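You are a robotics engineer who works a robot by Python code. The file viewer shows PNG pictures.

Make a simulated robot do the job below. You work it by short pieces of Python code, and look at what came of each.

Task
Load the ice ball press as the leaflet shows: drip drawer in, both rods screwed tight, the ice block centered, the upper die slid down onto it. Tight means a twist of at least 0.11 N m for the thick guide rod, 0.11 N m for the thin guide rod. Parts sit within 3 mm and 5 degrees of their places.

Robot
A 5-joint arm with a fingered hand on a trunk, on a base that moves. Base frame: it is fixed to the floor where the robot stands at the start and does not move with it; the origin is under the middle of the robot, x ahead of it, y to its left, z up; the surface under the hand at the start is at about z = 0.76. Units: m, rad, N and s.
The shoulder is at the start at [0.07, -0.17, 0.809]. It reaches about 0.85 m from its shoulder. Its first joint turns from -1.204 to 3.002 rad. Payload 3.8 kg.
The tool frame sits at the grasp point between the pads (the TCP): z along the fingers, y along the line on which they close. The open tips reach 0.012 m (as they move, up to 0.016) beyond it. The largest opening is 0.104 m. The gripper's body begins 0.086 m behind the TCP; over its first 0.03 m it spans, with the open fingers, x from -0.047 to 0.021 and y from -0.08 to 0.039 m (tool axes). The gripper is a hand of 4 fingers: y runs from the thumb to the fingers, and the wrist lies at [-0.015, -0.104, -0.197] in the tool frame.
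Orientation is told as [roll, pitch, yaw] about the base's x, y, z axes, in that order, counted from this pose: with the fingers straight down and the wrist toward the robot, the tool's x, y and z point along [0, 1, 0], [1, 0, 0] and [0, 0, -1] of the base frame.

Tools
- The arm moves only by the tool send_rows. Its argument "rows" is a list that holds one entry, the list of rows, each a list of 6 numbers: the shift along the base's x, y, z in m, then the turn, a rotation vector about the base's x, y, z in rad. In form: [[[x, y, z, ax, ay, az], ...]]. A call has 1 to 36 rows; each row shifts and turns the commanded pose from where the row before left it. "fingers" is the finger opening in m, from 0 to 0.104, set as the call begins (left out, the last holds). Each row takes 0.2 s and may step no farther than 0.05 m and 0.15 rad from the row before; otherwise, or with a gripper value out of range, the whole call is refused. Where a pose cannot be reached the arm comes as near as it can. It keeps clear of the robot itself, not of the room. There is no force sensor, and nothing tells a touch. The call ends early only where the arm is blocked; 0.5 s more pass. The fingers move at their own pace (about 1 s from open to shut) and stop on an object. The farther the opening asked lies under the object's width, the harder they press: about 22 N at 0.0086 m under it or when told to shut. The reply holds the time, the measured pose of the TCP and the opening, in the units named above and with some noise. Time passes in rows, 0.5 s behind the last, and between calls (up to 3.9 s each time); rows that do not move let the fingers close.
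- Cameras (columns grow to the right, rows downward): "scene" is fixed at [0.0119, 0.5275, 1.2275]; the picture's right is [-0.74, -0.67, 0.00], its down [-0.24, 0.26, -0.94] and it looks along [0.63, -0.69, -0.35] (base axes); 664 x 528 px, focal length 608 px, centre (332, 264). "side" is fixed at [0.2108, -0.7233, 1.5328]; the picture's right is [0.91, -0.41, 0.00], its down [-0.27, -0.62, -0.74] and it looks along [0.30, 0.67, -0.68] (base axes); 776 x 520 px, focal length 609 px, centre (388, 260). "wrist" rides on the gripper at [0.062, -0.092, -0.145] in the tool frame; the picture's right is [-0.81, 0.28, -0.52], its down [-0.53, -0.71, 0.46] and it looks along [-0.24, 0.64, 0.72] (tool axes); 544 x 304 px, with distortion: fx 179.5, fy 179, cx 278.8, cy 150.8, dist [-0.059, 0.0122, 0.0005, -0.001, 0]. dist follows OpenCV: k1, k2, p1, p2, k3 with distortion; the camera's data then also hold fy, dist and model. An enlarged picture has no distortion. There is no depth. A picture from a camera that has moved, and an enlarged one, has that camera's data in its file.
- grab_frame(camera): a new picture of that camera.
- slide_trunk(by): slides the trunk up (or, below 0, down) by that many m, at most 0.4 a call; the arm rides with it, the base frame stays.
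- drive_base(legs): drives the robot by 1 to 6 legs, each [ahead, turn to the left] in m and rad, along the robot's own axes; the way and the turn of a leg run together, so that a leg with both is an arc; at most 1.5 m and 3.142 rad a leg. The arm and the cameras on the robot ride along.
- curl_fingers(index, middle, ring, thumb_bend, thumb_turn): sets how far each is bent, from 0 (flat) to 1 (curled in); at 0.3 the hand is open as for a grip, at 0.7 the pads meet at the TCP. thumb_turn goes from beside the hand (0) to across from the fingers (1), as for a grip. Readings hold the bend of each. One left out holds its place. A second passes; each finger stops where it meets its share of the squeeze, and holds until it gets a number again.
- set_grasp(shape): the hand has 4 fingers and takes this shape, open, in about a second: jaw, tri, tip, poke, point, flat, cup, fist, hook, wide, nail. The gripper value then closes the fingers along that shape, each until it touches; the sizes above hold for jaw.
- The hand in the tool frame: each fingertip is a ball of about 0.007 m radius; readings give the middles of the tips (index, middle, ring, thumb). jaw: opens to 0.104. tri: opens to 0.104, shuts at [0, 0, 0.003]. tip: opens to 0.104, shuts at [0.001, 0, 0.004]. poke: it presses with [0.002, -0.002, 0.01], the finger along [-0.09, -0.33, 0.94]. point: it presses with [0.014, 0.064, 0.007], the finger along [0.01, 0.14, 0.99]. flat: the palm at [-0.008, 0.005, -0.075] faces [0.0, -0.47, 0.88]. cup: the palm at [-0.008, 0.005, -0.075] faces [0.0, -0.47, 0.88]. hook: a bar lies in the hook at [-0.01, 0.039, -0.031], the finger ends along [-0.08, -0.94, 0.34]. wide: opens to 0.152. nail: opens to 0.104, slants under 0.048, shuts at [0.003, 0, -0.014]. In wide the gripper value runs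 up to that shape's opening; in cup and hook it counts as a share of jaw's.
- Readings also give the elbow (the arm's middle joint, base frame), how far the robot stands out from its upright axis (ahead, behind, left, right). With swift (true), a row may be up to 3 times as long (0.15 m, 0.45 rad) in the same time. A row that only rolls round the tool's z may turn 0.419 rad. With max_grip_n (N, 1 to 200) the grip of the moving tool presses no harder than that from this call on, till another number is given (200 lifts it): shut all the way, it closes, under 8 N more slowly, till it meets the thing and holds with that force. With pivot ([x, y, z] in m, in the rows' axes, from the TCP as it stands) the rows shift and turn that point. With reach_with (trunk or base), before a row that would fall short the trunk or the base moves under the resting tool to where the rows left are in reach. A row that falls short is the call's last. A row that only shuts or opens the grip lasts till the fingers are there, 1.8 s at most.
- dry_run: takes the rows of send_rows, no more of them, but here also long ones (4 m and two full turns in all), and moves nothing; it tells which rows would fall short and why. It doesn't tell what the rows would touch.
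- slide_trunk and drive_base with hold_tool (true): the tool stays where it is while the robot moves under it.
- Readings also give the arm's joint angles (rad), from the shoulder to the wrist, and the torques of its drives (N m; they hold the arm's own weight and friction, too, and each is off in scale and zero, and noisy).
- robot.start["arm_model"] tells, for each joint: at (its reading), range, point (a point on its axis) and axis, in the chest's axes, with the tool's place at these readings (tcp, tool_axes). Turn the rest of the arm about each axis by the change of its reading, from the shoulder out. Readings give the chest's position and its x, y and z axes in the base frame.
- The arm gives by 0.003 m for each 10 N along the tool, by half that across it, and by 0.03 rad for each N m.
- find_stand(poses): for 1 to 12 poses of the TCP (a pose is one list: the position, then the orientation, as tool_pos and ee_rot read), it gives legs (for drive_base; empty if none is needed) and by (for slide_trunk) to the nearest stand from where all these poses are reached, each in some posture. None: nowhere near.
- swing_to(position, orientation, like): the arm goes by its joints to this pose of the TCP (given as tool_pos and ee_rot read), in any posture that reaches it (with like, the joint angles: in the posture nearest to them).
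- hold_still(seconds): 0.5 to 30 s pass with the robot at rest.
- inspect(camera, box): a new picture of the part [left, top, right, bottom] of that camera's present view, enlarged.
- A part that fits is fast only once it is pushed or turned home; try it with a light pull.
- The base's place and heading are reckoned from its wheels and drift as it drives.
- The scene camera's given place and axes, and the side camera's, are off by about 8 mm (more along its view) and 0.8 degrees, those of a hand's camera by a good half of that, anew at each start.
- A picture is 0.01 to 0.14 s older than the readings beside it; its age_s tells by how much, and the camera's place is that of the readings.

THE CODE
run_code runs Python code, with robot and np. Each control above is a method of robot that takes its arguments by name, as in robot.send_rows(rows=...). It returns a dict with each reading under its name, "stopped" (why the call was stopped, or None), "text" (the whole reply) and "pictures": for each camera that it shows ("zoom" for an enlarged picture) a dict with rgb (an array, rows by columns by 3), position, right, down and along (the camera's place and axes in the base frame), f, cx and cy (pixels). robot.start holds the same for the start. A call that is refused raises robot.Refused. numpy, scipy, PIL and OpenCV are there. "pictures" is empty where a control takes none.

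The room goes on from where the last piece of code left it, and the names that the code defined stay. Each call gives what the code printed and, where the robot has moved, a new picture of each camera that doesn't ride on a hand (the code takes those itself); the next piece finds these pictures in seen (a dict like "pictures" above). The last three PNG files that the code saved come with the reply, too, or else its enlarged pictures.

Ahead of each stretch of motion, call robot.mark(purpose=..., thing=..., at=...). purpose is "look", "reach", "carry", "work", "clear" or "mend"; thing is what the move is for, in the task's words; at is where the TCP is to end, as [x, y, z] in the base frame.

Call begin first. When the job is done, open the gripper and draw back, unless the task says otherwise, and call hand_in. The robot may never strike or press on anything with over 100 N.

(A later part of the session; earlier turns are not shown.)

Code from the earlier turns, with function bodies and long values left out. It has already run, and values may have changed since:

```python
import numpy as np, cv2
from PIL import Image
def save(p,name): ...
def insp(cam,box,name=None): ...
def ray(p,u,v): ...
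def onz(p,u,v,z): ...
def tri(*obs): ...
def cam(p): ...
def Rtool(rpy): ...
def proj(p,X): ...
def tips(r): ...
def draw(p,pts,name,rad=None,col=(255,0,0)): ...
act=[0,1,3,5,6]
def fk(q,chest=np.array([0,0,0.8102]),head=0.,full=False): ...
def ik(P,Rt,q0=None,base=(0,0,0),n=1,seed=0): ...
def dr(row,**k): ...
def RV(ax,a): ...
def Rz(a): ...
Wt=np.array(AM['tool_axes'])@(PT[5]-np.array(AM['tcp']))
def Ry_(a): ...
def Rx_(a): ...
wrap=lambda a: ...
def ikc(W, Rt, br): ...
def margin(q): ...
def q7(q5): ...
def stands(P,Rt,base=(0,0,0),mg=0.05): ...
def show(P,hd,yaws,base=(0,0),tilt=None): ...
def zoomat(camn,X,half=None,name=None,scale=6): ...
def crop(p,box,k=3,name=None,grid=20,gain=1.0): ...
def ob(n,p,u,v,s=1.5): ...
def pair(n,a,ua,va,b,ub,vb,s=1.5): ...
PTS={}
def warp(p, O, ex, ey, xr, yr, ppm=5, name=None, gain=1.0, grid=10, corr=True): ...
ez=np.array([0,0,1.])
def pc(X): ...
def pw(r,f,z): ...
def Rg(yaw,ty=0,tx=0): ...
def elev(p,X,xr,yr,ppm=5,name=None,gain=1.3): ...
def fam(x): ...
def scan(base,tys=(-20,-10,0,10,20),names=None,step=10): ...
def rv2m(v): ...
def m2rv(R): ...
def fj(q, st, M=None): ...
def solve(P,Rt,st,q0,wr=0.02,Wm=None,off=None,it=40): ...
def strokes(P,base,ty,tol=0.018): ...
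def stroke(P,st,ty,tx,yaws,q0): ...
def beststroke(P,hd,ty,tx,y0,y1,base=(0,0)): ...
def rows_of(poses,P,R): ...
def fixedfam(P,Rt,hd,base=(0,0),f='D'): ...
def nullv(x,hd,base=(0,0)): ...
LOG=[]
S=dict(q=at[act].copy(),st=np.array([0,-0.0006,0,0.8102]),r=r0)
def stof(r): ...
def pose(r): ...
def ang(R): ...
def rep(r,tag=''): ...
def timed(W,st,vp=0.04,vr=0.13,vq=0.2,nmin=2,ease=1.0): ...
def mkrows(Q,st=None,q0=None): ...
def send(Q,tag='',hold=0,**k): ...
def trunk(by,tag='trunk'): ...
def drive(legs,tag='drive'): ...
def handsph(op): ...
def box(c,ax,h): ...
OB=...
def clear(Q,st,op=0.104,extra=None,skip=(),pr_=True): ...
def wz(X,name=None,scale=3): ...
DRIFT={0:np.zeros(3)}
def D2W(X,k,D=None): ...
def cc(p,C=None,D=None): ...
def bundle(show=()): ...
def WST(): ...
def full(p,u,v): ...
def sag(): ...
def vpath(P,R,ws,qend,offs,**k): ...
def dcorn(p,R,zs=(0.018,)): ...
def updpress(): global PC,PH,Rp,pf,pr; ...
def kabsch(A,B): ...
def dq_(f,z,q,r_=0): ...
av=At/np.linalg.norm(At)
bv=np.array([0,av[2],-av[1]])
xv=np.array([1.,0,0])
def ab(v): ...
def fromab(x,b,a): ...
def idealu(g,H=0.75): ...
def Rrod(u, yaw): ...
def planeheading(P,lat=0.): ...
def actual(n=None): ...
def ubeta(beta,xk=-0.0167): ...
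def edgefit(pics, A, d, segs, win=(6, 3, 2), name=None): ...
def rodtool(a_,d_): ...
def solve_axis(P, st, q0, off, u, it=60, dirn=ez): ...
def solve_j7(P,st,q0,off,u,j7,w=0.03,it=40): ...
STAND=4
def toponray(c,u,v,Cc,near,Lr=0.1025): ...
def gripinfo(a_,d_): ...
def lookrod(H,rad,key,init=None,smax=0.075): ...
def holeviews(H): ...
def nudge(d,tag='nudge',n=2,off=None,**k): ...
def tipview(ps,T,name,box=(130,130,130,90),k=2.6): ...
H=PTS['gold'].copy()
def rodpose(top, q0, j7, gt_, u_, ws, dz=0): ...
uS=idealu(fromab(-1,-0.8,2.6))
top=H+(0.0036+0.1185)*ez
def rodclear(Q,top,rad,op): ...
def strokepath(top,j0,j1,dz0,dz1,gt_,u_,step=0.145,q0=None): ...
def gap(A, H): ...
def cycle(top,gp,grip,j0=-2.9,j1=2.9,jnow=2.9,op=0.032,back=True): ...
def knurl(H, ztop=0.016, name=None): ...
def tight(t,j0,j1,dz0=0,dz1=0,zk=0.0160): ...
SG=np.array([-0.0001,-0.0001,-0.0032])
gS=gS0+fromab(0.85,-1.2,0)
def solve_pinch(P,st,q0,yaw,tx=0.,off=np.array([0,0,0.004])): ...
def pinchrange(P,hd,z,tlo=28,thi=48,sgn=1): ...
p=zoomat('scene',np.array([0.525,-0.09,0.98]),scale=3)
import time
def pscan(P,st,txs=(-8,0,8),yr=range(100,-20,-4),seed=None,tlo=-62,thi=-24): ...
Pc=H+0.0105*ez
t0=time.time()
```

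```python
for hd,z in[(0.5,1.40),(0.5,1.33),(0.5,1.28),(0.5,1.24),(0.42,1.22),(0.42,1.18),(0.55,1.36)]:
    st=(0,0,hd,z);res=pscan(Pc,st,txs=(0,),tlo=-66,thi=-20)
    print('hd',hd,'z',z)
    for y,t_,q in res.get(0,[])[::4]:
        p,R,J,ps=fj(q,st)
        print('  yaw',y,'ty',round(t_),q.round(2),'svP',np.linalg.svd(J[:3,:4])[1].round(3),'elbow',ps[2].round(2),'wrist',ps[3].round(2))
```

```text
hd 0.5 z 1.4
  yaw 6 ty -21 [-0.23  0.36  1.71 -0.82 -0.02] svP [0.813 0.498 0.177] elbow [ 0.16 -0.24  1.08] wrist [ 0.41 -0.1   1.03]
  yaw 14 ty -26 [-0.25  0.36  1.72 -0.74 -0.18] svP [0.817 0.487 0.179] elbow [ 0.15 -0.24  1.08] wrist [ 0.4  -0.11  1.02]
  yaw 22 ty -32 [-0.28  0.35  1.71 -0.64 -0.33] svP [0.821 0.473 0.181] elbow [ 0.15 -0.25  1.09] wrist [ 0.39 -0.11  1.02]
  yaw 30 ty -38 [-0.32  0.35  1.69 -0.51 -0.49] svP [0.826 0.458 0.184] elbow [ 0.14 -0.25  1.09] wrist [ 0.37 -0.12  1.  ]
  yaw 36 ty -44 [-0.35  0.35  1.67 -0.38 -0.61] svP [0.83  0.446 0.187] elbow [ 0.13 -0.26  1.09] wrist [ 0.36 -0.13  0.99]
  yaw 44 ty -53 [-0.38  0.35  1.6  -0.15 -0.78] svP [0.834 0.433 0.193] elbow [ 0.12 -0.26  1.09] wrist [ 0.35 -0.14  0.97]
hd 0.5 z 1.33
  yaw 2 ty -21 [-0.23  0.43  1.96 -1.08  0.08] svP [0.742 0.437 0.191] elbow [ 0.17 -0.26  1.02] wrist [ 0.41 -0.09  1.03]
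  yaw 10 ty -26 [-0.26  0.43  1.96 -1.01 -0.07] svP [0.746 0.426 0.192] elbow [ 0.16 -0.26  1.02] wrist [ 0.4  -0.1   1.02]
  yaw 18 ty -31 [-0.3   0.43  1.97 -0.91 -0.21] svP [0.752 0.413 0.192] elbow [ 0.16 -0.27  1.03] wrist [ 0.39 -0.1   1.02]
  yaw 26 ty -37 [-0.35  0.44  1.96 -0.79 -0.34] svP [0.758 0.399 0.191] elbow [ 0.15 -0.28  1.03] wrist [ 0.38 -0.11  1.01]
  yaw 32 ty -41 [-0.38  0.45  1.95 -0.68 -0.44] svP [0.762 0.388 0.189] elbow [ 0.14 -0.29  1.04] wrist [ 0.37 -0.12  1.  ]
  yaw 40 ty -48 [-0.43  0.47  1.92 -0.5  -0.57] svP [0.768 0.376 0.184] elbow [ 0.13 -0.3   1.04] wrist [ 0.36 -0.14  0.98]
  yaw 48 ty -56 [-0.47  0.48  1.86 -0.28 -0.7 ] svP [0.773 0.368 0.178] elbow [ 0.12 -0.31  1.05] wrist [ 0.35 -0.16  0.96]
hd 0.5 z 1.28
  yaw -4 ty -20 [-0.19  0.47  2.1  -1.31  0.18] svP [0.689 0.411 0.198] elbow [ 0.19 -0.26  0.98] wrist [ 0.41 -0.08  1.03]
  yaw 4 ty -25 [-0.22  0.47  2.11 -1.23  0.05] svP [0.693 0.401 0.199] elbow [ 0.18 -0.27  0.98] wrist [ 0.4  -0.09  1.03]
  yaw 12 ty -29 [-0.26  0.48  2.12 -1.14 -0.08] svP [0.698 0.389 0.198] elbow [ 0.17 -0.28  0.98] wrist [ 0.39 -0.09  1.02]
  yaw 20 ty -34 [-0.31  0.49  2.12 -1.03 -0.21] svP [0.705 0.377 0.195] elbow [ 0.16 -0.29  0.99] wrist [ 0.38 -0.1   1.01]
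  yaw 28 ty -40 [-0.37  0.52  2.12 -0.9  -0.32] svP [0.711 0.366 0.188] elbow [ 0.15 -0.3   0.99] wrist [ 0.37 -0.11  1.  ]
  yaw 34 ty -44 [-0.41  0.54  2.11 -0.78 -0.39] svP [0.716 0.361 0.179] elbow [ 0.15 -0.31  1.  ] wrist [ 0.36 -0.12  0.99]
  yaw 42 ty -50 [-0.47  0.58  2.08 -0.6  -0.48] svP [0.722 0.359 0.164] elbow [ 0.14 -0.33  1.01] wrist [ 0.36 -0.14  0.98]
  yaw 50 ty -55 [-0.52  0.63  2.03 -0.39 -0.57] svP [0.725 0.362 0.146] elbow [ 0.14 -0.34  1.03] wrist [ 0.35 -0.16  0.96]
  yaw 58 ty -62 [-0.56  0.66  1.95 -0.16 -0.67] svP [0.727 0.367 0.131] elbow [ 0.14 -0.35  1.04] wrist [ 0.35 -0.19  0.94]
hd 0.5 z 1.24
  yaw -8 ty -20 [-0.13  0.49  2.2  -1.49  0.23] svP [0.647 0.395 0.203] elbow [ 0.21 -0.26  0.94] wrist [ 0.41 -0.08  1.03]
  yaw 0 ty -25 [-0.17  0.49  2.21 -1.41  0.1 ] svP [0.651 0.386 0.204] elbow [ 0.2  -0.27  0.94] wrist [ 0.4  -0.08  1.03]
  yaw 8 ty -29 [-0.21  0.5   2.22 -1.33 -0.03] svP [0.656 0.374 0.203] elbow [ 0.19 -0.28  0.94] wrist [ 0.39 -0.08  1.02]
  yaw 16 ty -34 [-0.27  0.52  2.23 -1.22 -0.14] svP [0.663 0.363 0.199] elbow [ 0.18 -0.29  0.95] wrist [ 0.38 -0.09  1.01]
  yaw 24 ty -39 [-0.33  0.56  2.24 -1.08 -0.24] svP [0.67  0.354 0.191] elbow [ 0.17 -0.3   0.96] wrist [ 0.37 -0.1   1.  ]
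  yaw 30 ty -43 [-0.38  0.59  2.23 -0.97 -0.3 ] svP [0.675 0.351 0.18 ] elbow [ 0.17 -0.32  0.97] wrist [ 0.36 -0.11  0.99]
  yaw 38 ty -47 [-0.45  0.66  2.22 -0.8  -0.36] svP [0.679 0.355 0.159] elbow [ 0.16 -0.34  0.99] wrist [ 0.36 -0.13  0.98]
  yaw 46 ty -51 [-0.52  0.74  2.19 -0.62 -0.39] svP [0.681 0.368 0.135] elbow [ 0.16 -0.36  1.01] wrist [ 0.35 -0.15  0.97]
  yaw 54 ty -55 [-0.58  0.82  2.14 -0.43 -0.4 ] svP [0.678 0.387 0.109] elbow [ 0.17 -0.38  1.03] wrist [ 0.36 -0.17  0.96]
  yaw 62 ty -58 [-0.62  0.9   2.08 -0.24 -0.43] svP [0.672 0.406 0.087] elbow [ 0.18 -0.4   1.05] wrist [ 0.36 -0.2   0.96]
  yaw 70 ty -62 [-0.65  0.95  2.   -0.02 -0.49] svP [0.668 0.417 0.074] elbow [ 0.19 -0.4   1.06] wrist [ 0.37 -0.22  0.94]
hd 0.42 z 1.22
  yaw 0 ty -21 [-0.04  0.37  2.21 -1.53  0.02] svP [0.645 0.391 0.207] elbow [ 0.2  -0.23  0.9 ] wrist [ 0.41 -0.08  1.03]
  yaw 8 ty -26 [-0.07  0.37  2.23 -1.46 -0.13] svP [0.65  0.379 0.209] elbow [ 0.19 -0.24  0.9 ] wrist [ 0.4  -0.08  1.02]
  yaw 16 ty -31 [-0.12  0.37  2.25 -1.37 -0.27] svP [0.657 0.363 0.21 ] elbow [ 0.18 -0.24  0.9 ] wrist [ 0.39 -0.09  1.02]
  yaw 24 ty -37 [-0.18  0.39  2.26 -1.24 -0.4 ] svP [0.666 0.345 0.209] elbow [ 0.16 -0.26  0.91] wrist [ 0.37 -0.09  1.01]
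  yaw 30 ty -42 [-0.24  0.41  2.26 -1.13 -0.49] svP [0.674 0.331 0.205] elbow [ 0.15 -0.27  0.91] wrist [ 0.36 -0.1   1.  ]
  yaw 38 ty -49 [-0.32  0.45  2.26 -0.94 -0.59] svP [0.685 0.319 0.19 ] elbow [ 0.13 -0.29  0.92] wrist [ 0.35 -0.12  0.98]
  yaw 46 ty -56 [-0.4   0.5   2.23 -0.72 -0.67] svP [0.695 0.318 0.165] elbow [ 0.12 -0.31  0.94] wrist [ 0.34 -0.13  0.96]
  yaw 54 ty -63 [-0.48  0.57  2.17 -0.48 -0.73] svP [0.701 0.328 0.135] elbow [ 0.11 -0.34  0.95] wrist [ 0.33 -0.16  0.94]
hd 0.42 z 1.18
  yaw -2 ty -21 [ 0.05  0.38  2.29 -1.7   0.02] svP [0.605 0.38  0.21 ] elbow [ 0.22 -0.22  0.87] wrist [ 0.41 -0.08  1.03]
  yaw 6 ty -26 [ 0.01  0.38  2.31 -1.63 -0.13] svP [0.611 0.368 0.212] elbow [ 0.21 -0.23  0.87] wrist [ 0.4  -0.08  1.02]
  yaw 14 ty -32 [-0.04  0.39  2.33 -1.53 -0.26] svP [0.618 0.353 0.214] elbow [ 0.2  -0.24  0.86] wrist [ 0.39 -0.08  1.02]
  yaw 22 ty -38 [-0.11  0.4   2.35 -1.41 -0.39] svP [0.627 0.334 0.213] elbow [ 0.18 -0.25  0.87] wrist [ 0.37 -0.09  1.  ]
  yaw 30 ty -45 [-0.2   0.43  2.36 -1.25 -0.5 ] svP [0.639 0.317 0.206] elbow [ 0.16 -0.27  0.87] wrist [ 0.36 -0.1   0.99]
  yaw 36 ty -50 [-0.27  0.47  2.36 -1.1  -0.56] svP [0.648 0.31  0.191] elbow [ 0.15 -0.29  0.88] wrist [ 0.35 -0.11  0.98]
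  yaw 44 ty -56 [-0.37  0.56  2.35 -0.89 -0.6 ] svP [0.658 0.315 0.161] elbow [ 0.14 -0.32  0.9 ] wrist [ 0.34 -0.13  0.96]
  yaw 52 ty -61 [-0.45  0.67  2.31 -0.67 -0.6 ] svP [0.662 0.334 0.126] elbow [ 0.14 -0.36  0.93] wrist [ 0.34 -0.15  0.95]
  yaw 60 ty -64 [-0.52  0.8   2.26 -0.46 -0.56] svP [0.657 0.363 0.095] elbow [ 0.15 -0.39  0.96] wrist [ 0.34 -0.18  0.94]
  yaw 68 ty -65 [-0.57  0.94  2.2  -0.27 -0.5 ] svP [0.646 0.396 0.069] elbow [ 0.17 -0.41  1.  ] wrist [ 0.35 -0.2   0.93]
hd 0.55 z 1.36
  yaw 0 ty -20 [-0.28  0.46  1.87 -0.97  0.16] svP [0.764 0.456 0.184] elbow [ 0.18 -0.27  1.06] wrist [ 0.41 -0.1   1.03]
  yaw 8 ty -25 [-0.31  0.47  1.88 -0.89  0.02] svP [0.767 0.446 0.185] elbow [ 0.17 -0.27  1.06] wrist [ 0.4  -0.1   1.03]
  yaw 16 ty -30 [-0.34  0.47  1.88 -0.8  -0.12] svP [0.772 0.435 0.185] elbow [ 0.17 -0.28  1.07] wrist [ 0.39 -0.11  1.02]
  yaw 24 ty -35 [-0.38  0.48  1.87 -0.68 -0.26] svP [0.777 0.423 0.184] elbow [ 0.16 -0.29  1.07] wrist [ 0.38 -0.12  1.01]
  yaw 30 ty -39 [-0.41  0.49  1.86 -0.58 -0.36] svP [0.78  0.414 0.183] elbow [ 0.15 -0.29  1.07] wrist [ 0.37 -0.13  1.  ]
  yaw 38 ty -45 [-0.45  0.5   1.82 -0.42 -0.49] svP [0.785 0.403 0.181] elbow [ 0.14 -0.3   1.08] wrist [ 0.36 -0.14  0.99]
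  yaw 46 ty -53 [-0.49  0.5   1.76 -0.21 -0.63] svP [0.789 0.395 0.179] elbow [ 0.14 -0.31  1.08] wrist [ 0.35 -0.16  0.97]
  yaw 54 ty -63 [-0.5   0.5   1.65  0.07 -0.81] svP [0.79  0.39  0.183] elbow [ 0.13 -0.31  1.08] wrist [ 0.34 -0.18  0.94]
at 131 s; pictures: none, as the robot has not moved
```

```python
OB['thick']=(np.r_[H[:2],0.885],np.eye(3),np.array([0.006,0.006,0.059]))
HG=H.copy()
ws=WST();print(ws)
hdf=0.503;zf=1.335
OFFP=np.array([0.001,0,0.004])
Pc=HG+0.0115*ez-SG
stf=np.array([ws[0],ws[1],hdf,zf])
qpin,e,t_=solve_pinch(Pc,stf,[-0.47,0.48,1.86,-0.28,-0.7],hdf+np.radians(46),0,OFFP);print(qpin,e,t_)
p0,R0_,_,_=fj(S['q'],ws)
W=[S['q']];q=S['q']
for dz in(0.015,0.03,0.045):
    q,ep,er=solve(p0+dz*ez,R0_,ws,q);W.append(q)
q1=q
for s in np.linspace(0,1,9)[1:]:
    qq=q1+(qpin-q1)*s
    p,R,_,_=fj(qq,ws);zt=(p0[2]+0.045)*(1-s)+fj(qpin,ws)[0][2]*s+0.02*np.sin(np.pi*s)
    if s<1:qq,ep,er=solve(np.r_[p[:2],zt],R,ws,qq)
    W.append(qq)
Q=timed(W,ws,vp=0.04,vr=0.14,vq=0.25);print(len(Q))
for q in Q: p,R,_,ps=fj(q,ws);print(q.round(2),p.round(3),ang(R),ps[2].round(2))
clear(Q,ws,op=0.034);clear(Q[5:],ws,op=0.034)
sts=np.array([[ws[0],ws[1],h,ws[3]] for h in np.linspace(ws[2],hdf,12)]);clear([qpin]*12,sts,op=0.06)
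print(robot.dry_run(rows=[mkrows(Q)])['text'])
```

```text
[0.0009 0.0008 0.1484 1.4685]
[-0.4693  0.4887  1.8771 -0.3348 -0.6567] 7.997507952675014e-16 -53.564857494488194
25
[ 0.32  0.05  1.39 -1.74  1.76] [ 0.525 -0.093  0.944] [-93.34  -1.02  33.97] [ 0.23 -0.15  1.16]
[ 0.32  0.05  1.48 -1.83  1.76] [ 0.524 -0.093  0.97 ] [-93.35  -1.23  33.83] [ 0.23 -0.15  1.16]
[ 0.3   0.07  1.56 -1.83  1.67] [ 0.529 -0.1    0.987] [-88.33   2.71  33.33] [ 0.23 -0.16  1.15]
[ 0.27  0.1   1.6  -1.79  1.54] [ 0.523 -0.113  0.985] [-80.79   4.46  31.52] [ 0.22 -0.17  1.15]
[ 0.23  0.12  1.65 -1.75  1.42] [ 0.518 -0.125  0.985] [-73.29   6.21  29.13] [ 0.21 -0.18  1.15]
[ 0.19  0.15  1.7  -1.71  1.3 ] [ 0.514 -0.137  0.988] [-65.83   7.78  26.14] [ 0.2  -0.19  1.14]
[ 0.16  0.17  1.75 -1.67  1.18] [ 0.511 -0.149  0.99 ] [-58.32   8.63  22.71] [ 0.19 -0.2   1.14]
[ 0.12  0.2   1.79 -1.62  1.06] [ 0.507 -0.161  0.992] [-50.81   8.69  19.01] [ 0.17 -0.21  1.14]
[ 0.09  0.22  1.83 -1.57  0.95] [ 0.503 -0.172  0.994] [-43.4    8.01  15.19] [ 0.16 -0.22  1.14]
[ 0.05  0.25  1.86 -1.52  0.84] [ 0.499 -0.183  0.995] [-36.17   6.54  11.46] [ 0.15 -0.23  1.14]
[ 0.01  0.27  1.89 -1.46  0.74] [ 0.495 -0.194  0.996] [-29.15   4.42   7.88] [ 0.14 -0.24  1.14]
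[-0.03  0.3   1.92 -1.4   0.63] [ 0.491 -0.205  0.997] [-22.4    1.7    4.56] [ 0.13 -0.25  1.14]
[-0.07  0.32  1.94 -1.33  0.53] [ 0.488 -0.215  0.997] [-15.89  -1.6    1.65] [ 0.12 -0.26  1.15]
[-0.11  0.35  1.96 -1.26  0.43] [ 0.485 -0.224  0.997] [-9.62 -5.24 -1.01] [ 0.11 -0.27  1.15]
[-0.16  0.37  1.98 -1.18  0.33] [ 0.482 -0.233  0.996] [-3.52 -9.27 -3.22] [ 0.09 -0.28  1.15]
[-0.2   0.4   1.98 -1.1   0.23] [ 0.478 -0.241  0.994] [  2.48 -13.71  -4.74] [ 0.08 -0.29  1.16]
[-0.24  0.42  1.98 -1.01  0.13] [ 0.476 -0.249  0.992] [  8.41 -18.27  -6.  ] [ 0.07 -0.3   1.16]
[-0.28  0.44  1.98 -0.92  0.04] [ 0.473 -0.254  0.991] [ 14.31 -22.91  -7.02] [ 0.06 -0.31  1.17]
[-0.32  0.46  1.98 -0.83 -0.07] [ 0.472 -0.259  0.991] [ 20.26 -27.73  -7.57] [ 0.05 -0.32  1.17]
[-0.35  0.48  1.97 -0.73 -0.17] [ 0.469 -0.263  0.988] [ 26.42 -32.75  -7.31] [ 0.04 -0.32  1.18]
[-0.39  0.49  1.95 -0.64 -0.28] [ 0.467 -0.266  0.985] [ 32.83 -37.77  -6.62] [ 0.03 -0.33  1.18]
[-0.42  0.49  1.93 -0.54 -0.4 ] [ 0.464 -0.265  0.982] [ 39.43 -42.87  -5.56] [ 0.03 -0.33  1.18]
[-0.44  0.49  1.91 -0.43 -0.53] [ 0.461 -0.265  0.98 ] [ 46.54 -48.18  -3.44] [ 0.02 -0.33  1.19]
[-0.46  0.49  1.89 -0.37 -0.61] [ 0.459 -0.265  0.978] [ 51.73 -51.77  -1.32] [ 0.01 -0.33  1.19]
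[-0.47  0.49  1.88 -0.33 -0.66] [ 0.458 -0.265  0.977] [ 54.5  -53.56   0.  ] [ 0.01 -0.33  1.19]
{'thick': (0.006, 0, 0)}
{'thick': (0.048, 0, 12)}
{'thick': (0.019, 9, 0)}
every row is in reach
fingertips at the last pose, as now bent (base frame): [[0.473, -0.242, 0.966], [0.482, -0.248, 0.981], [0.433, -0.251, 1.029], [0.448, -0.285, 0.974]]
at 131 s; pictures: scene, side
```

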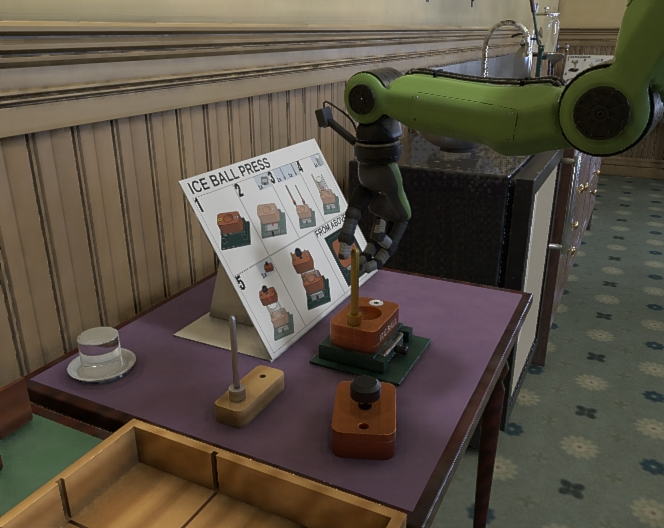

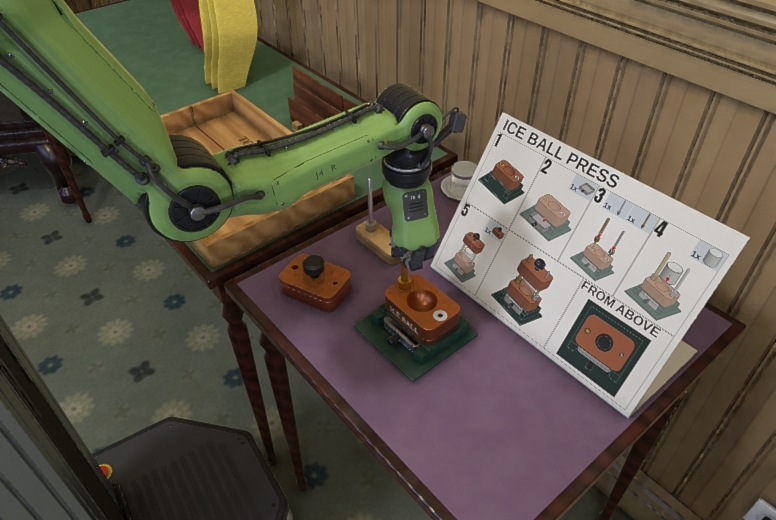

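```python
def avgz(cam,X,n=4,scale=6):
    ps=[zoomat(cam,X,scale=scale) for _ in range(n)];p=dict(ps[0]);p['rgb']=np.mean([q['rgb'].astype(float) for q in ps],0).round().astype(np.uint8);return p
REF={c:avgz(c,HG+0.055*ez) for c in('scene','side')}
print(knurl(HG,0.0157))
robot.mark(purpose='reach',thing='thick guide rod (its knurled collar)',at=[0.525,-0.091,0.838])
r=send(Q,'lean')
r=robot.set_grasp(shape='tip');rep(r,'tip');print(r['fingertips'],r['bend'])
r=drive([[0,float(hdf-WST()[2])]]);STAND+=1;DRIFT[STAND]=DRIFT[STAND-1].copy();ws=WST();print(ws,actual()[0])
```

```text
[(24, 8.32, 6.75), (23, 9.06, 2.73)]
lean t 136.8 stopped None P [ 0.4618 -0.2634  0.9778] ang [ 54.34 -53.63  -0.68] open 0.0333
   st [ 0.0004 -0.0001  0.1563  1.4696] dq [ 0.005 -0.004 -0.008  0.009  0.001] dP [ 1.7 -0.6 -0.7] dR [ 0.005 -0.005 -0.001] tq [1.27 7.04 6.21 0.82 0.13]
tip t 137.7 stopped None P [ 0.4618 -0.2635  0.9778] ang [ 54.34 -53.63  -0.68] open 0.0969
   st [ 0.0004 -0.0001  0.1563  1.4696] dq [ 0.005 -0.002 -0.008  0.009  0.001] dP [ 1.7 -0.7 -0.7] dR [ 0.005 -0.005 -0.001] tq [1.78 6.68 6.45 0.78 0.12]
[[0.0015, 0.0566, 0.0031], [-0.0094, -0.0059, -0.0427], [-0.0254, -0.007, -0.0539], [-0.0005, -0.058, 0.0029]] [0.31, 0.91, 0.95, 0.34, 0.98]
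drive t 139.5 stopped None P [ 0.5244 -0.0858  0.9764] ang [ 74.76 -53.68  -0.58] open 0.0976
   st [0.0007 0.0002 0.5119 1.4696] dq [ 0.006 -0.004 -0.009  0.009 -0.001] dP [ 1.4  0.2 -2.1] dR [ 0.005 -0.004 -0.002] tq [1.   7.02 6.3  0.87 0.15]
[0.0006 0.0004 0.5042 1.4685] [ 0.5236 -0.0896  0.9764]
at 140 s; pictures: scene, side, 397_zoom.png, 398_zoom.png, 399_zoom.png
```

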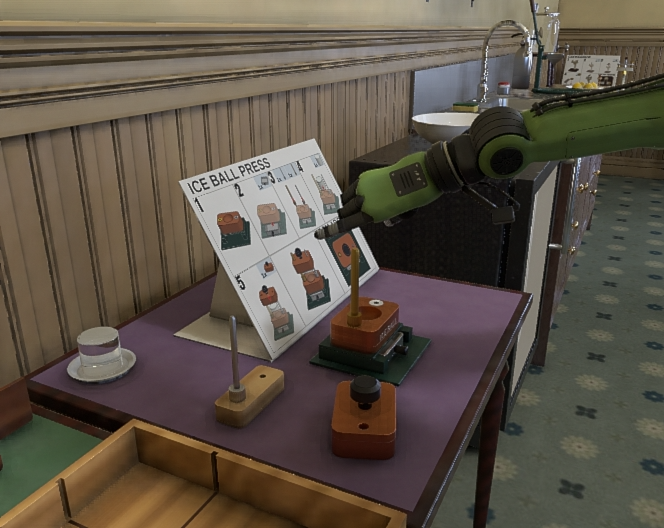

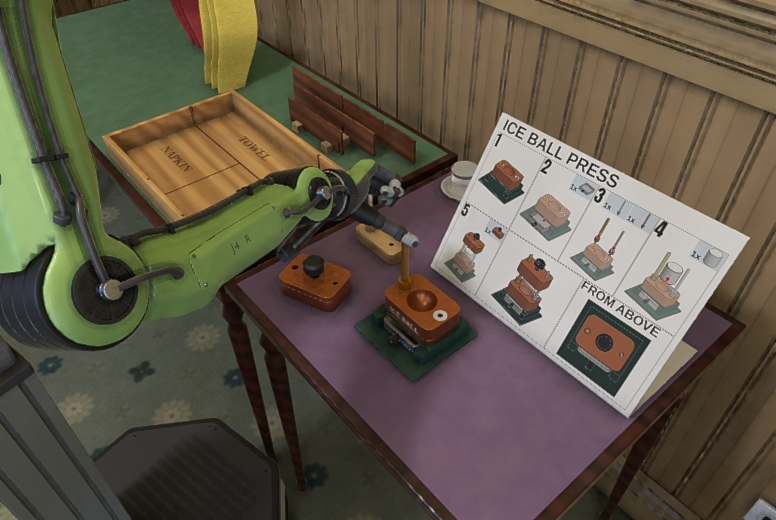

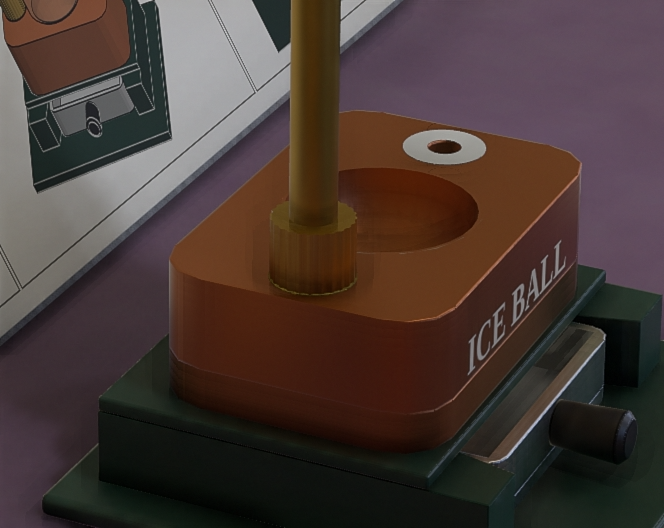

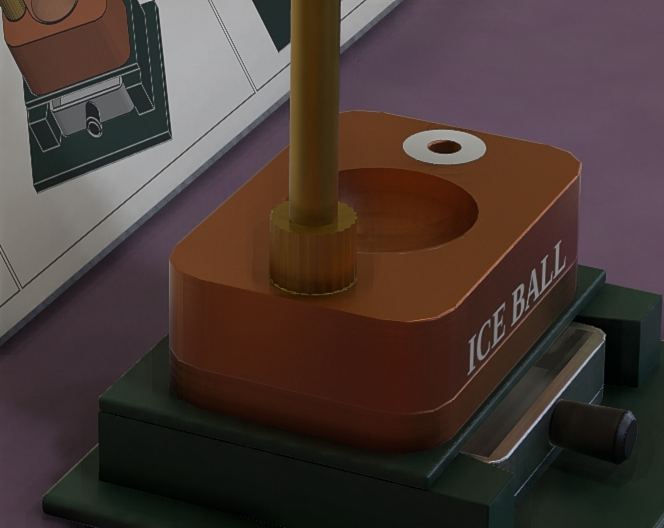

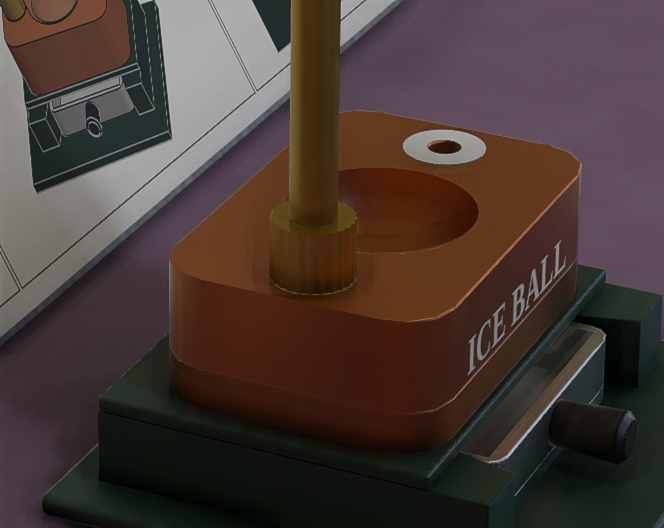

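```python
Pa,Ra=actual();T=Pa+np.array(S['r']['fingertips'])@Ra.T;print(T)
A=avgz('scene',Pa-0.01*ez,n=3,scale=5);B=avgz('side',Pa-0.005*ez,n=3,scale=5)
tipview([A,B],T,'a.png',box=(200,200,240,200),k=2)
pw_,wv=wz(Pa-0.03*ez,'w.png',scale=2);wv['stand']=STAND;pw_['stand']=STAND
Image.fromarray(wv['rgb']).resize((1088,608),Image.LANCZOS).save('b.png')
print(proj(cc(wv),np.array([HG+0.118*ez,HG,PTS['white']])),proj(cc(pw_),np.array([HG+0.118*ez,HG,PTS['white']])))
```

```text
[[ 0.5404 -0.0348  0.975 ]
 [ 0.4909 -0.0856  1.0113]
 [ 0.4943 -0.0892  1.0287]
 [ 0.5097 -0.1467  0.9746]]
scene [[134.2, 248.6], [399.9, 113.2], [399.8, 44.4], [479.8, 181.5]]
side [[349.5, 134.8], [267.7, 171.8], [283.4, 126.0], [418.3, 379.3]]
[[249.0855 181.8491]
 [162.4302 163.9734]
 [142.4631 233.2406]] [[273.8923 149.131 ]
 [104.1485 115.3465]
 [ 60.7244 253.3773]]
at 143 s; pictures: a.png, w.png, b.png
```

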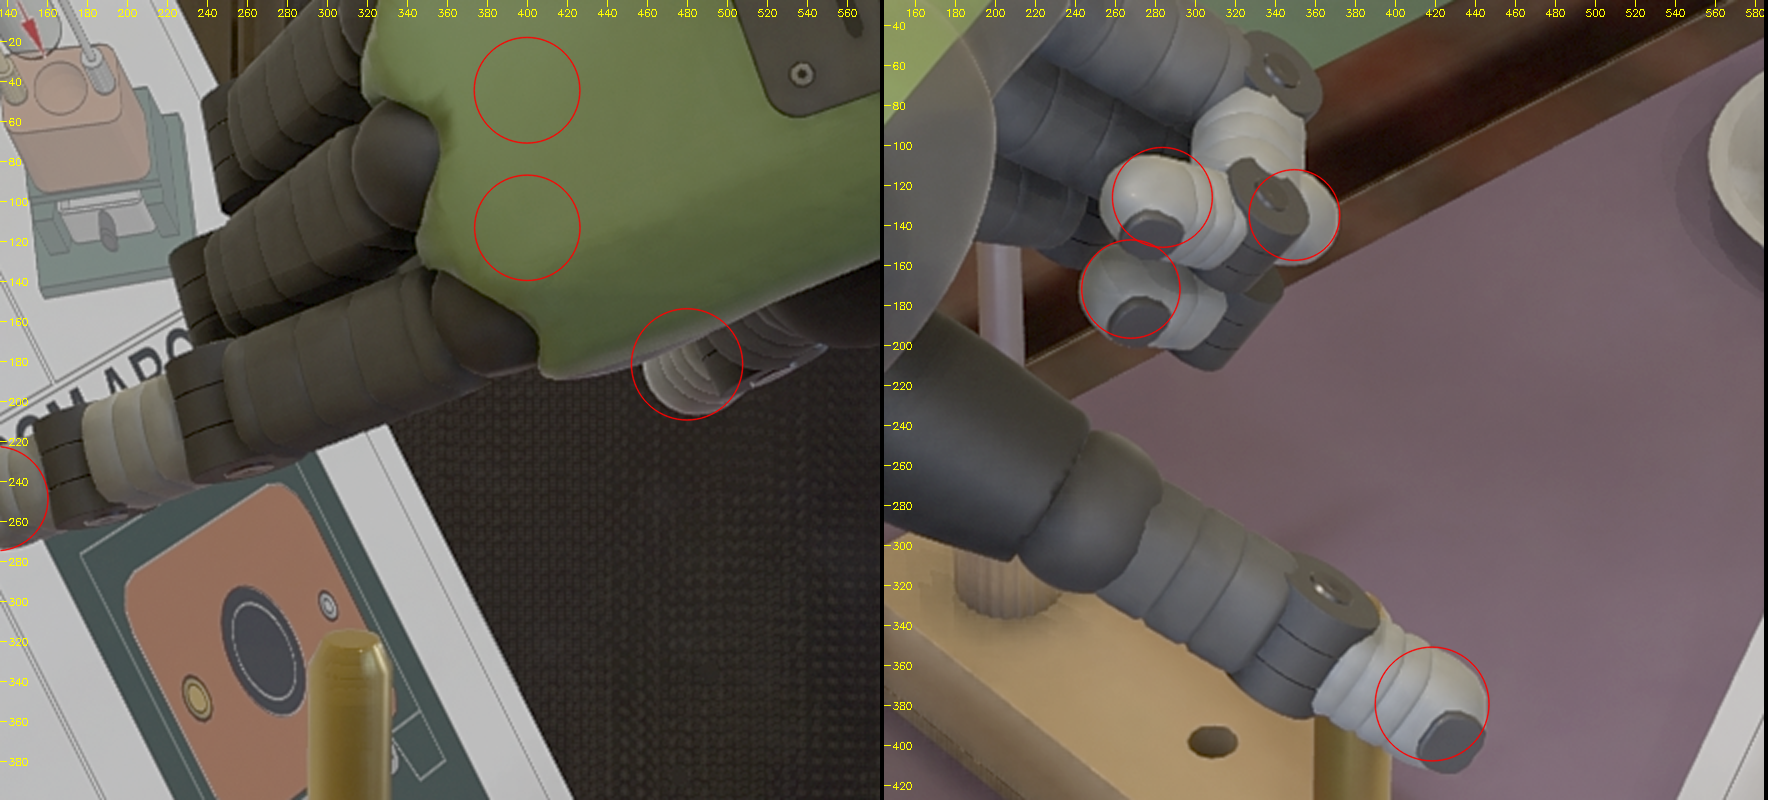

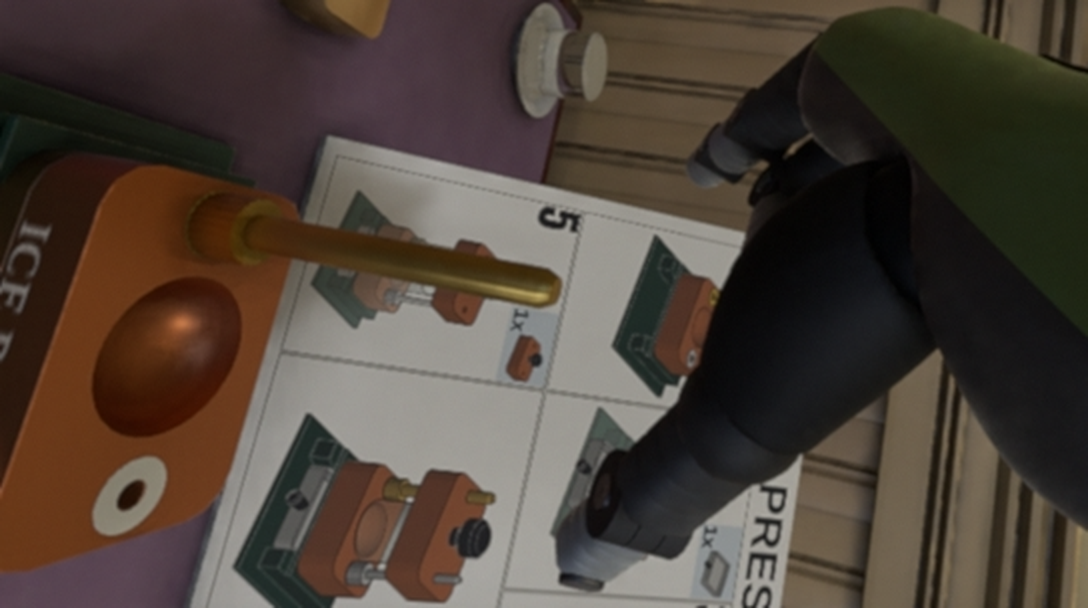

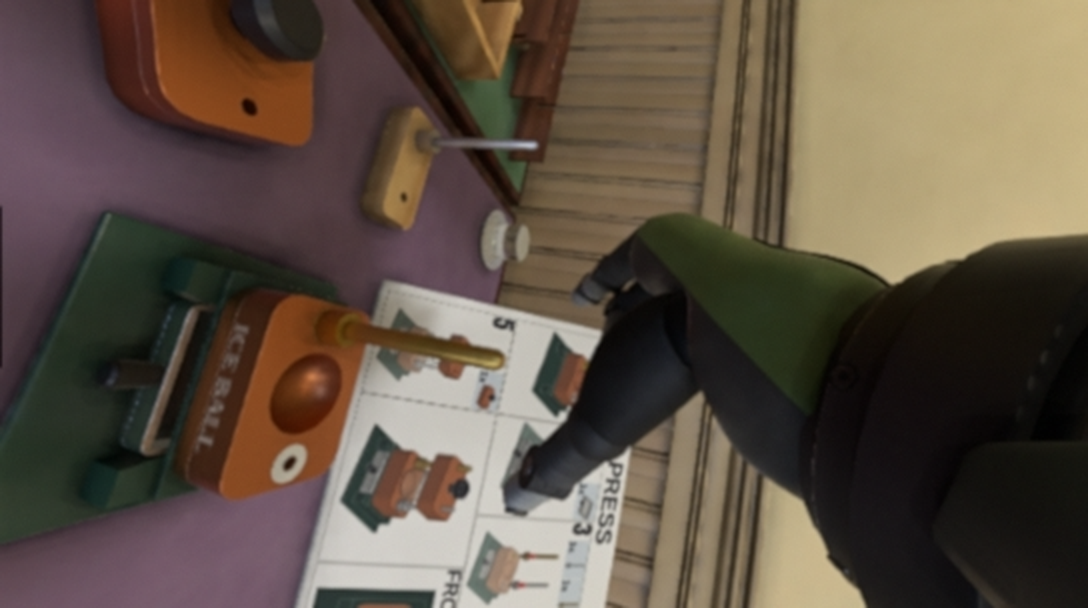

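```python
def ontool(p,u,v,x):
    o,d=ray(cc(p),u,v);o=Ra.T@(o-Pa);d=Ra.T@d;return o+d*(x-o[0])/d[0]
for n,(u,v,x) in dict(ringtip=(278,130,-0.0254),ringDIP=(340,124,-0.0325),ringPIP=(343,63,-0.034),midtip=(268,175,-0.0094),midDIP=(316,190,-0.0094),thumb=(418,383,0)).items():print(n,(1000*ontool(B,u,v,x)).round(1))
KN=np.array([[-0.0254,-0.007,-0.0539,0.0075],[-0.0094,-0.0059,-0.0427,0.0075]])
for z in(1.335,1.29,1.27,1.25):
    st=np.r_[ws[:3],z];print('z',z);q=qpin
    for y in range(30,82,6):
        q,e,t_=solve_pinch(Pc,st,q,ws[2]+np.radians(y),0,OFFP);p,R,J,ps=fj(q,st)
        print('  ',y,round(t_),q.round(2),np.linalg.svd(J[:3,:4])[1][-1].round(3),round(e,4),'cam z',(p+R@[0.062,-0.092,-0.145]).round(3),'wr',ps[3].round(2))
```

```text
ringtip [-25.4 -10.7 -56.5]
ringDIP [-32.5  -4.2 -38.6]
ringPIP [-34.   28.7 -31.6]
midtip [ -9.4  -7.3 -47.8]
midDIP [ -9.4  -2.7 -29.8]
thumb [  0.  -61.1   1.3]
z 1.335
   30 -40 [-0.38  0.46  1.95 -0.71 -0.4 ] 0.189 0.0 cam z [ 0.356 -0.096  0.916] wr [ 0.37 -0.12  1.01]
   36 -44 [-0.41  0.47  1.94 -0.59 -0.49] 0.185 0.0 cam z [ 0.352 -0.111  0.904] wr [ 0.36 -0.13  1.  ]
   42 -50 [-0.45  0.48  1.91 -0.44 -0.59] 0.181 0.0 cam z [ 0.35  -0.128  0.891] wr [ 0.36 -0.14  0.98]
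   48 -56 [-0.48  0.49  1.86 -0.27 -0.69] 0.177 0.0 cam z [ 0.351 -0.145  0.874] wr [ 0.35 -0.16  0.97]
   54 -63 [-0.5   0.5   1.78 -0.07 -0.81] 0.176 0.0 cam z [ 0.354 -0.162  0.854] wr [ 0.34 -0.17  0.95]
   60 -74 [-0.49  0.47  1.63  0.24 -0.98] 0.188 0.0 cam z [ 0.363 -0.18   0.822] wr [ 0.33 -0.19  0.91]
   66 -94 [-0.42  0.38  1.34  0.74 -1.27] 0.233 0.0134 cam z [ 0.375 -0.187  0.772] wr [ 0.32 -0.2   0.85]
   72 -90 [-0.47  0.41  1.43  0.64 -1.2 ] 0.219 0.0256 cam z [ 0.365 -0.19   0.786] wr [ 0.31 -0.21  0.86]
   78 -86 [-0.53  0.44  1.54  0.54 -1.15] 0.201 0.044 cam z [ 0.349 -0.192  0.801] wr [ 0.3  -0.21  0.88]
z 1.29
   30 -41 [-0.39  0.53  2.1  -0.84 -0.34] 0.185 0.0 cam z [ 0.354 -0.095  0.913] wr [ 0.37 -0.12  1.  ]
   36 -45 [-0.43  0.56  2.09 -0.71 -0.41] 0.175 0.0 cam z [ 0.351 -0.111  0.903] wr [ 0.36 -0.13  0.99]
   42 -49 [-0.48  0.58  2.06 -0.58 -0.48] 0.164 0.0 cam z [ 0.351 -0.128  0.892] wr [ 0.36 -0.14  0.98]
   48 -54 [-0.52  0.62  2.03 -0.43 -0.55] 0.151 0.0 cam z [ 0.352 -0.145  0.88 ] wr [ 0.35 -0.16  0.97]
   54 -59 [-0.55  0.64  1.98 -0.26 -0.62] 0.139 0.0 cam z [ 0.356 -0.162  0.866] wr [ 0.35 -0.17  0.96]
   60 -65 [-0.57  0.65  1.91 -0.07 -0.71] 0.132 0.0 cam z [ 0.363 -0.18   0.85 ] wr [ 0.35 -0.19  0.94]
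   66 -74 [-0.57  0.63  1.78  0.21 -0.87] 0.14 0.0 cam z [ 0.373 -0.196  0.822] wr [ 0.35 -0.21  0.91]
   72 -86 [-0.55  0.56  1.63  0.51 -1.07] 0.165 0.0133 cam z [ 0.377 -0.204  0.791] wr [ 0.33 -0.22  0.87]
   78 -90 [-0.55  0.54  1.59  0.61 -1.12] 0.173 0.0253 cam z [ 0.376 -0.206  0.783] wr [ 0.33 -0.23  0.86]
z 1.27
   30 -42 [-0.39  0.56  2.16 -0.89 -0.31] 0.182 0.0 cam z [ 0.354 -0.095  0.911] wr [ 0.37 -0.12  1.  ]
   36 -46 [-0.44  0.6   2.15 -0.77 -0.37] 0.17 0.0 cam z [ 0.351 -0.111  0.902] wr [ 0.36 -0.13  0.99]
   42 -49 [-0.49  0.64  2.13 -0.64 -0.43] 0.155 0.0 cam z [ 0.351 -0.128  0.892] wr [ 0.36 -0.14  0.98]
   48 -53 [-0.53  0.68  2.1  -0.49 -0.47] 0.139 0.0 cam z [ 0.353 -0.145  0.882] wr [ 0.35 -0.16  0.97]
   54 -57 [-0.57  0.72  2.06 -0.34 -0.52] 0.124 0.0 cam z [ 0.357 -0.162  0.872] wr [ 0.35 -0.17  0.96]
   60 -61 [-0.59  0.76  2.   -0.18 -0.58] 0.112 0.0 cam z [ 0.363 -0.18   0.86 ] wr [ 0.36 -0.19  0.95]
   66 -67 [-0.61  0.76  1.92  0.02 -0.67] 0.106 0.0 cam z [ 0.372 -0.196  0.844] wr [ 0.36 -0.21  0.94]
   72 -82 [-0.57  0.67  1.72  0.41 -0.94] 0.134 0.0 cam z [ 0.389 -0.211  0.801] wr [ 0.35 -0.23  0.88]
   78 -86 [-0.59  0.65  1.69  0.51 -1.01] 0.139 0.0172 cam z [ 0.383 -0.214  0.793] wr [ 0.34 -0.24  0.87]
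z 1.25
   30 -43 [-0.39  0.6   2.22 -0.95 -0.29] 0.178 0.0 cam z [ 0.353 -0.094  0.909] wr [ 0.36 -0.12  1.  ]
   36 -46 [-0.44  0.64  2.21 -0.82 -0.33] 0.164 0.0 cam z [ 0.351 -0.111  0.9  ] wr [ 0.36 -0.13  0.99]
   42 -49 [-0.49  0.7   2.19 -0.69 -0.37] 0.147 0.0 cam z [ 0.351 -0.128  0.892] wr [ 0.36 -0.14  0.98]
   48 -52 [-0.54  0.76  2.16 -0.55 -0.39] 0.128 0.0 cam z [ 0.353 -0.145  0.884] wr [ 0.36 -0.16  0.98]
   54 -55 [-0.58  0.82  2.13 -0.41 -0.41] 0.11 0.0 cam z [ 0.358 -0.163  0.877] wr [ 0.36 -0.18  0.97]
   60 -57 [-0.62  0.88  2.08 -0.27 -0.43] 0.094 0.0 cam z [ 0.365 -0.18   0.87 ] wr [ 0.36 -0.19  0.96]
   66 -60 [-0.64  0.92  2.03 -0.11 -0.47] 0.081 0.0 cam z [ 0.374 -0.196  0.862] wr [ 0.37 -0.21  0.95]
   72 -65 [-0.65  0.92  1.95  0.07 -0.56] 0.077 0.0 cam z [ 0.384 -0.211  0.848] wr [ 0.37 -0.23  0.94]
   78 -78 [-0.63  0.82  1.8   0.37 -0.8 ] 0.099 0.0036 cam z [ 0.396 -0.223  0.813] wr [ 0.37 -0.24  0.9 ]
at 143 s; pictures: none, as the robot has not moved
```

```python
r=robot.curl_fingers(index=0.53,middle=0.3,ring=0.3,thumb_bend=0.53);rep(r,'preshape');print(np.array(r['fingertips'])*1000,r['bend'])
for i,(tag,rr,q) in enumerate(LOG):
    if rr.get('shape') in('fingers','jaw','tip'):print(i,tag,rr['shape'],rr['bend'],(1000*np.array(rr['fingertips'])[[0,3]]).round(1).tolist())
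```

```text
preshape t 146.3 stopped None P [ 0.5242 -0.0862  0.9764] ang [ 74.76 -53.68  -0.58] open 0.0693
   st [ 0.0005 -0.0001  0.5117  1.4696] dq [ 0.006 -0.004 -0.009  0.009 -0.001] dP [ 1.4  0.2 -2.1] dR [ 0.005 -0.004 -0.002] tq [1.61 6.73 6.55 0.76 0.16]
[[  6.9  49.3   6.7]
 [ -9.7   7.2 -25.1]
 [-26.8   0.3 -32.7]
 [  3.8 -34.9   3.5]] [0.35, 0.79, 0.81, 0.44, 0.97]
0 trunk jaw [0.3, 0.3, 0.3, 0.3, 0.97] [[6.2, 58.5, 2.9], [0.3, -59.1, 2.1]]
1 trunk jaw [0.3, 0.3, 0.3, 0.3, 0.97] [[6.2, 58.5, 2.9], [0.3, -59.1, 2.1]]
2 drive jaw [0.3, 0.3, 0.3, 0.3, 0.97] [[6.2, 58.5, 2.9], [0.3, -59.1, 2.1]]
16 curl fingers [0.77, 0.33, 0.9, 0.57, 1.0] [[4.7, -7.5, -8.6], [-0.5, -25.1, 3.3]]
17 push fingers [0.77, 0.37, 0.86, 0.57, 1.0] [[4.7, -7.5, -8.6], [-0.5, -25.1, 3.3]]
18 to rod fingers [0.77, 0.33, 0.86, 0.57, 1.0] [[4.7, -7.5, -8.6], [-0.5, -25.1, 3.3]]
19 curl fingers [0.77, 0.7, 0.92, 0.47, 1.0] [[4.7, -7.5, -8.6], [-2.5, -41.9, 3.2]]
20 drive fingers [0.77, 0.77, 0.92, 0.51, 1.0] [[4.7, -7.5, -8.6], [-2.7, -42.3, 2.6]]
21 down fingers [0.77, 0.77, 0.92, 0.48, 1.0] [[4.7, -7.5, -8.6], [-3.2, -44.2, 3.0]]
22 thumb fingers [0.77, 0.76, 0.92, 0.69, 1.0] [[4.7, -7.5, -8.6], [-1.0, -25.6, 5.1]]
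23 trunk fingers [0.76, 0.75, 0.92, 0.63, 1.0] [[5.1, -5.3, -7.1], [-1.5, -21.8, 3.2]]
24 ease fingers [0.76, 0.75, 0.92, 0.62, 1.0] [[5.1, -5.3, -7.1], [-2.0, -20.5, 4.0]]
25 trunk fingers [0.77, 0.74, 0.92, 0.63, 1.0] [[4.9, -7.9, -8.4], [-1.0, -18.9, 4.2]]
26 trunk fingers [0.77, 0.73, 0.92, 0.7, 1.0] [[5.6, -7.5, -7.9], [-1.6, -19.1, 4.2]]
27 drive fingers [0.77, 0.73, 0.92, 0.7, 1.0] [[5.6, -7.5, -7.9], [-1.6, -19.1, 4.2]]
28 over gold fingers [0.77, 0.73, 0.92, 0.7, 1.0] [[5.6, -7.5, -7.9], [-1.6, -19.1, 4.2]]
29 align fingers [0.77, 0.73, 0.92, 0.7, 1.0] [[5.4, -7.2, -6.6], [-1.6, -19.1, 4.2]]
30 shift fingers [0.77, 0.73, 0.92, 0.7, 1.0] [[5.4, -7.2, -6.6], [-1.6, -19.1, 4.2]]
31 insert fingers [0.77, 0.74, 0.92, 0.7, 1.0] [[5.4, -7.0, -8.3], [-2.3, -19.9, 5.0]]
32 ease fingers [0.77, 0.73, 0.92, 0.7, 1.0] [[5.1, -6.5, -7.4], [-1.5, -19.2, 5.3]]
33 nudge fingers [0.77, 0.73, 0.92, 0.7, 1.0] [[5.1, -6.5, -7.4], [-1.5, -19.2, 5.3]]
34 nudge fingers [0.77, 0.73, 0.92, 0.7, 1.0] [[5.1, -6.5, -7.4], [-1.5, -19.2, 5.3]]
35 trunk fingers [0.77, 0.73, 0.92, 0.7, 1.0] [[5.1, -6.5, -7.4], [-1.5, -19.2, 5.3]]
36 in fingers [0.77, 0.73, 0.92, 0.7, 1.0] [[5.7, -9.0, -6.6], [-1.5, -19.2, 5.3]]
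54 tip tip [0.31, 0.91, 0.95, 0.34, 0.98] [[1.5, 56.6, 3.1], [-0.5, -58.0, 2.9]]
55 drive tip [0.31, 0.93, 0.95, 0.34, 0.98] [[0.3, 57.3, 2.5], [0.2, -58.8, 2.1]]
56 preshape fingers [0.35, 0.79, 0.81, 0.44, 0.97] [[6.9, 49.3, 6.7], [3.8, -34.9, 3.5]]
at 146 s; pictures: scene, side
```

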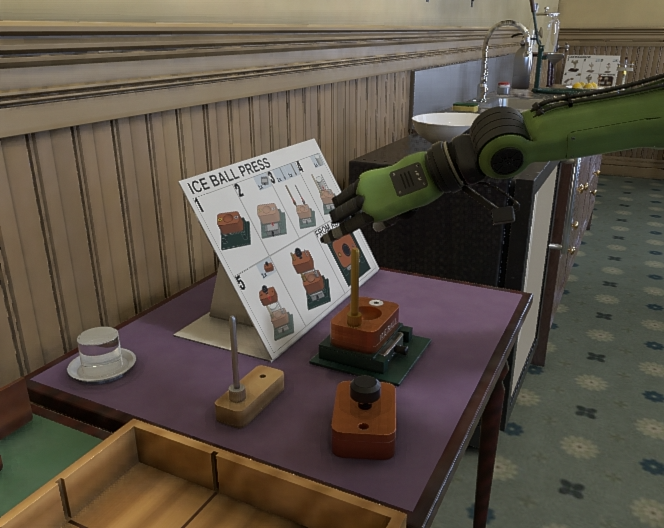

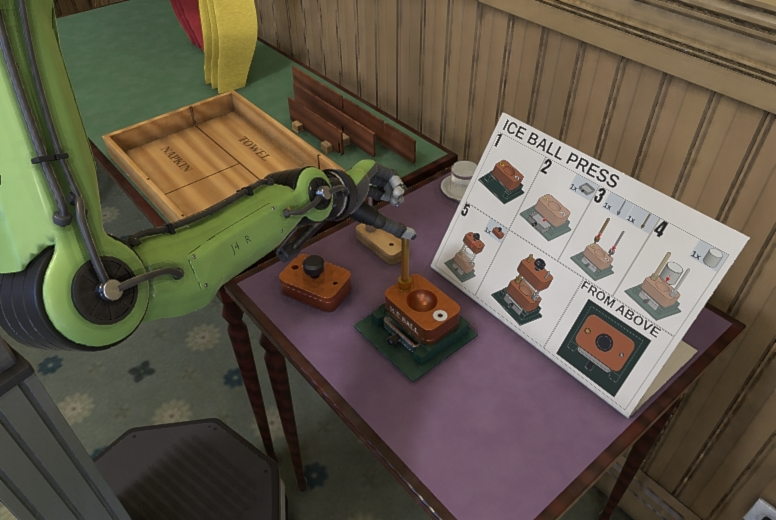

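```python
g=robot.grab_frame(camera='wrist');print({k:v for k,v in g.items() if k not in('pictures',)})
print(S['r']['text'])
A=avgz('side',Pa-0.005*ez,n=2,scale=5);Image.fromarray(A['rgb']).save('a.png')
```

```text
{'stopped': None, 'text': 'taken', 'taken': ''}
clock: 146.3
tool_pos: [0.5242, -0.0862, 0.9764]
ee_rot: [-0.937, -0.006, 1.313]
opening: 0.0693
shape: fingers
bend: [0.35, 0.79, 0.81, 0.44, 0.97]
fingertips: [[0.0069, 0.0493, 0.0067], [-0.0097, 0.0072, -0.0251], [-0.0268, 0.0003, -0.0327], [0.0038, -0.0349, 0.0035]]
joint angles: [-0.463, 0.485, 0.0, 1.868, 0.0, -0.326, -0.658]
joint torques: [1.61, 6.73, 0.64, 6.55, -0.19, 0.76, 0.16]
elbow: [0.1273, -0.3045, 1.1849]
trunk travel left (down, up): [-0.921, 0.019]
robot x, y, heading: [0.0013, -0.0004, 0.511]
stands out: [0.462, 0.272, 0.309, 0.395]
chest position: [0.0005, -0.0001, 1.4696]
chest axes: [[0.8719, 0.4897, 0.0], [-0.4897, 0.8719, 0.0002], [0.0001, -0.0002, 1.0]]
at 146 s; pictures: a.png
```

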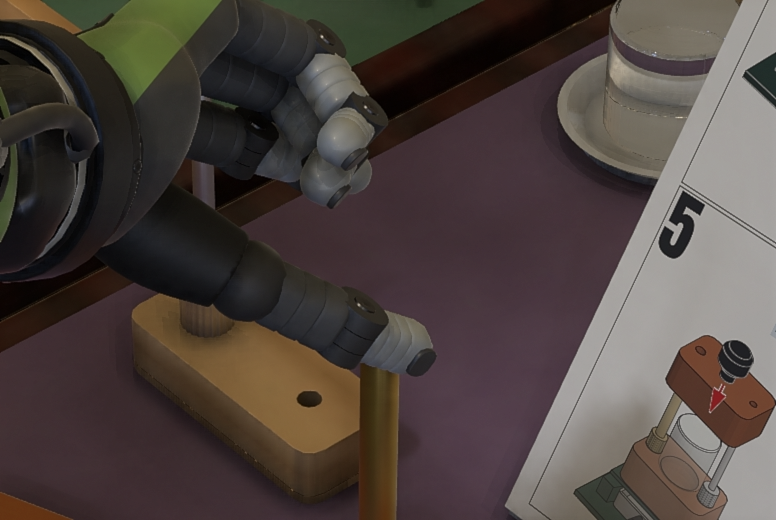

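```python
OFFP=np.array([0.005,0,0.004]);ws=WST();zf=1.31
SG=np.array([0.0008,0.0005,-0.0025])
stf=np.r_[ws[:3],zf];Pc=HG+0.0112*ez-SG
q=qpin
for y in(50,54,57,58):
    q,e,t_=solve_pinch(Pc,stf,q,ws[2]+np.radians(y),0,OFFP);print(y,t_,q,e)
    if y==57:qs=q.copy()
Q=timed([S['q'],qs],ws,vp=0.03,vr=0.1);print(len(Q))
r=send(Q,'start of twist');print(np.array(r['fingertips'])*1000,r['bend'])
```

```text
50 -56.32380735331749 [-0.5117  0.5738  1.9442 -0.311  -0.633 ] 2.3194097514363388e-14
54 -60.25931621507976 [-0.5298  0.5831  1.9042 -0.1888 -0.6954] 5.5115363029602685e-14
57 -63.68144254940185 [-0.5399  0.5856  1.8654 -0.0853 -0.7495] 2.5011223585350998e-15
58 -64.96162438658152 [-0.5423  0.5852  1.8502 -0.0475 -0.7697] 1.092495628230797e-12
5
start of twist t 148.5 stopped None P [ 0.5241 -0.0861  1.004 ] ang [ 85.23 -63.99  -1.18] open 0.0655
   st [ 0.0005 -0.0001  0.5117  1.4696] dq [ 0.009 -0.008 -0.008  0.01  -0.002] dP [ 0.8  1.7 -1.6] dR [ 0.009 -0.006 -0.001] tq [1.19 7.16 6.45 0.77 0.19]
[[  6.9  49.3   6.7]
 [-11.2  49.5   1.3]
 [-27.5  39.2  -4.5]
 [  4.  -30.6   2.8]] [0.35, 0.38, 0.47, 0.49, 0.98]
at 149 s; pictures: scene, side
```

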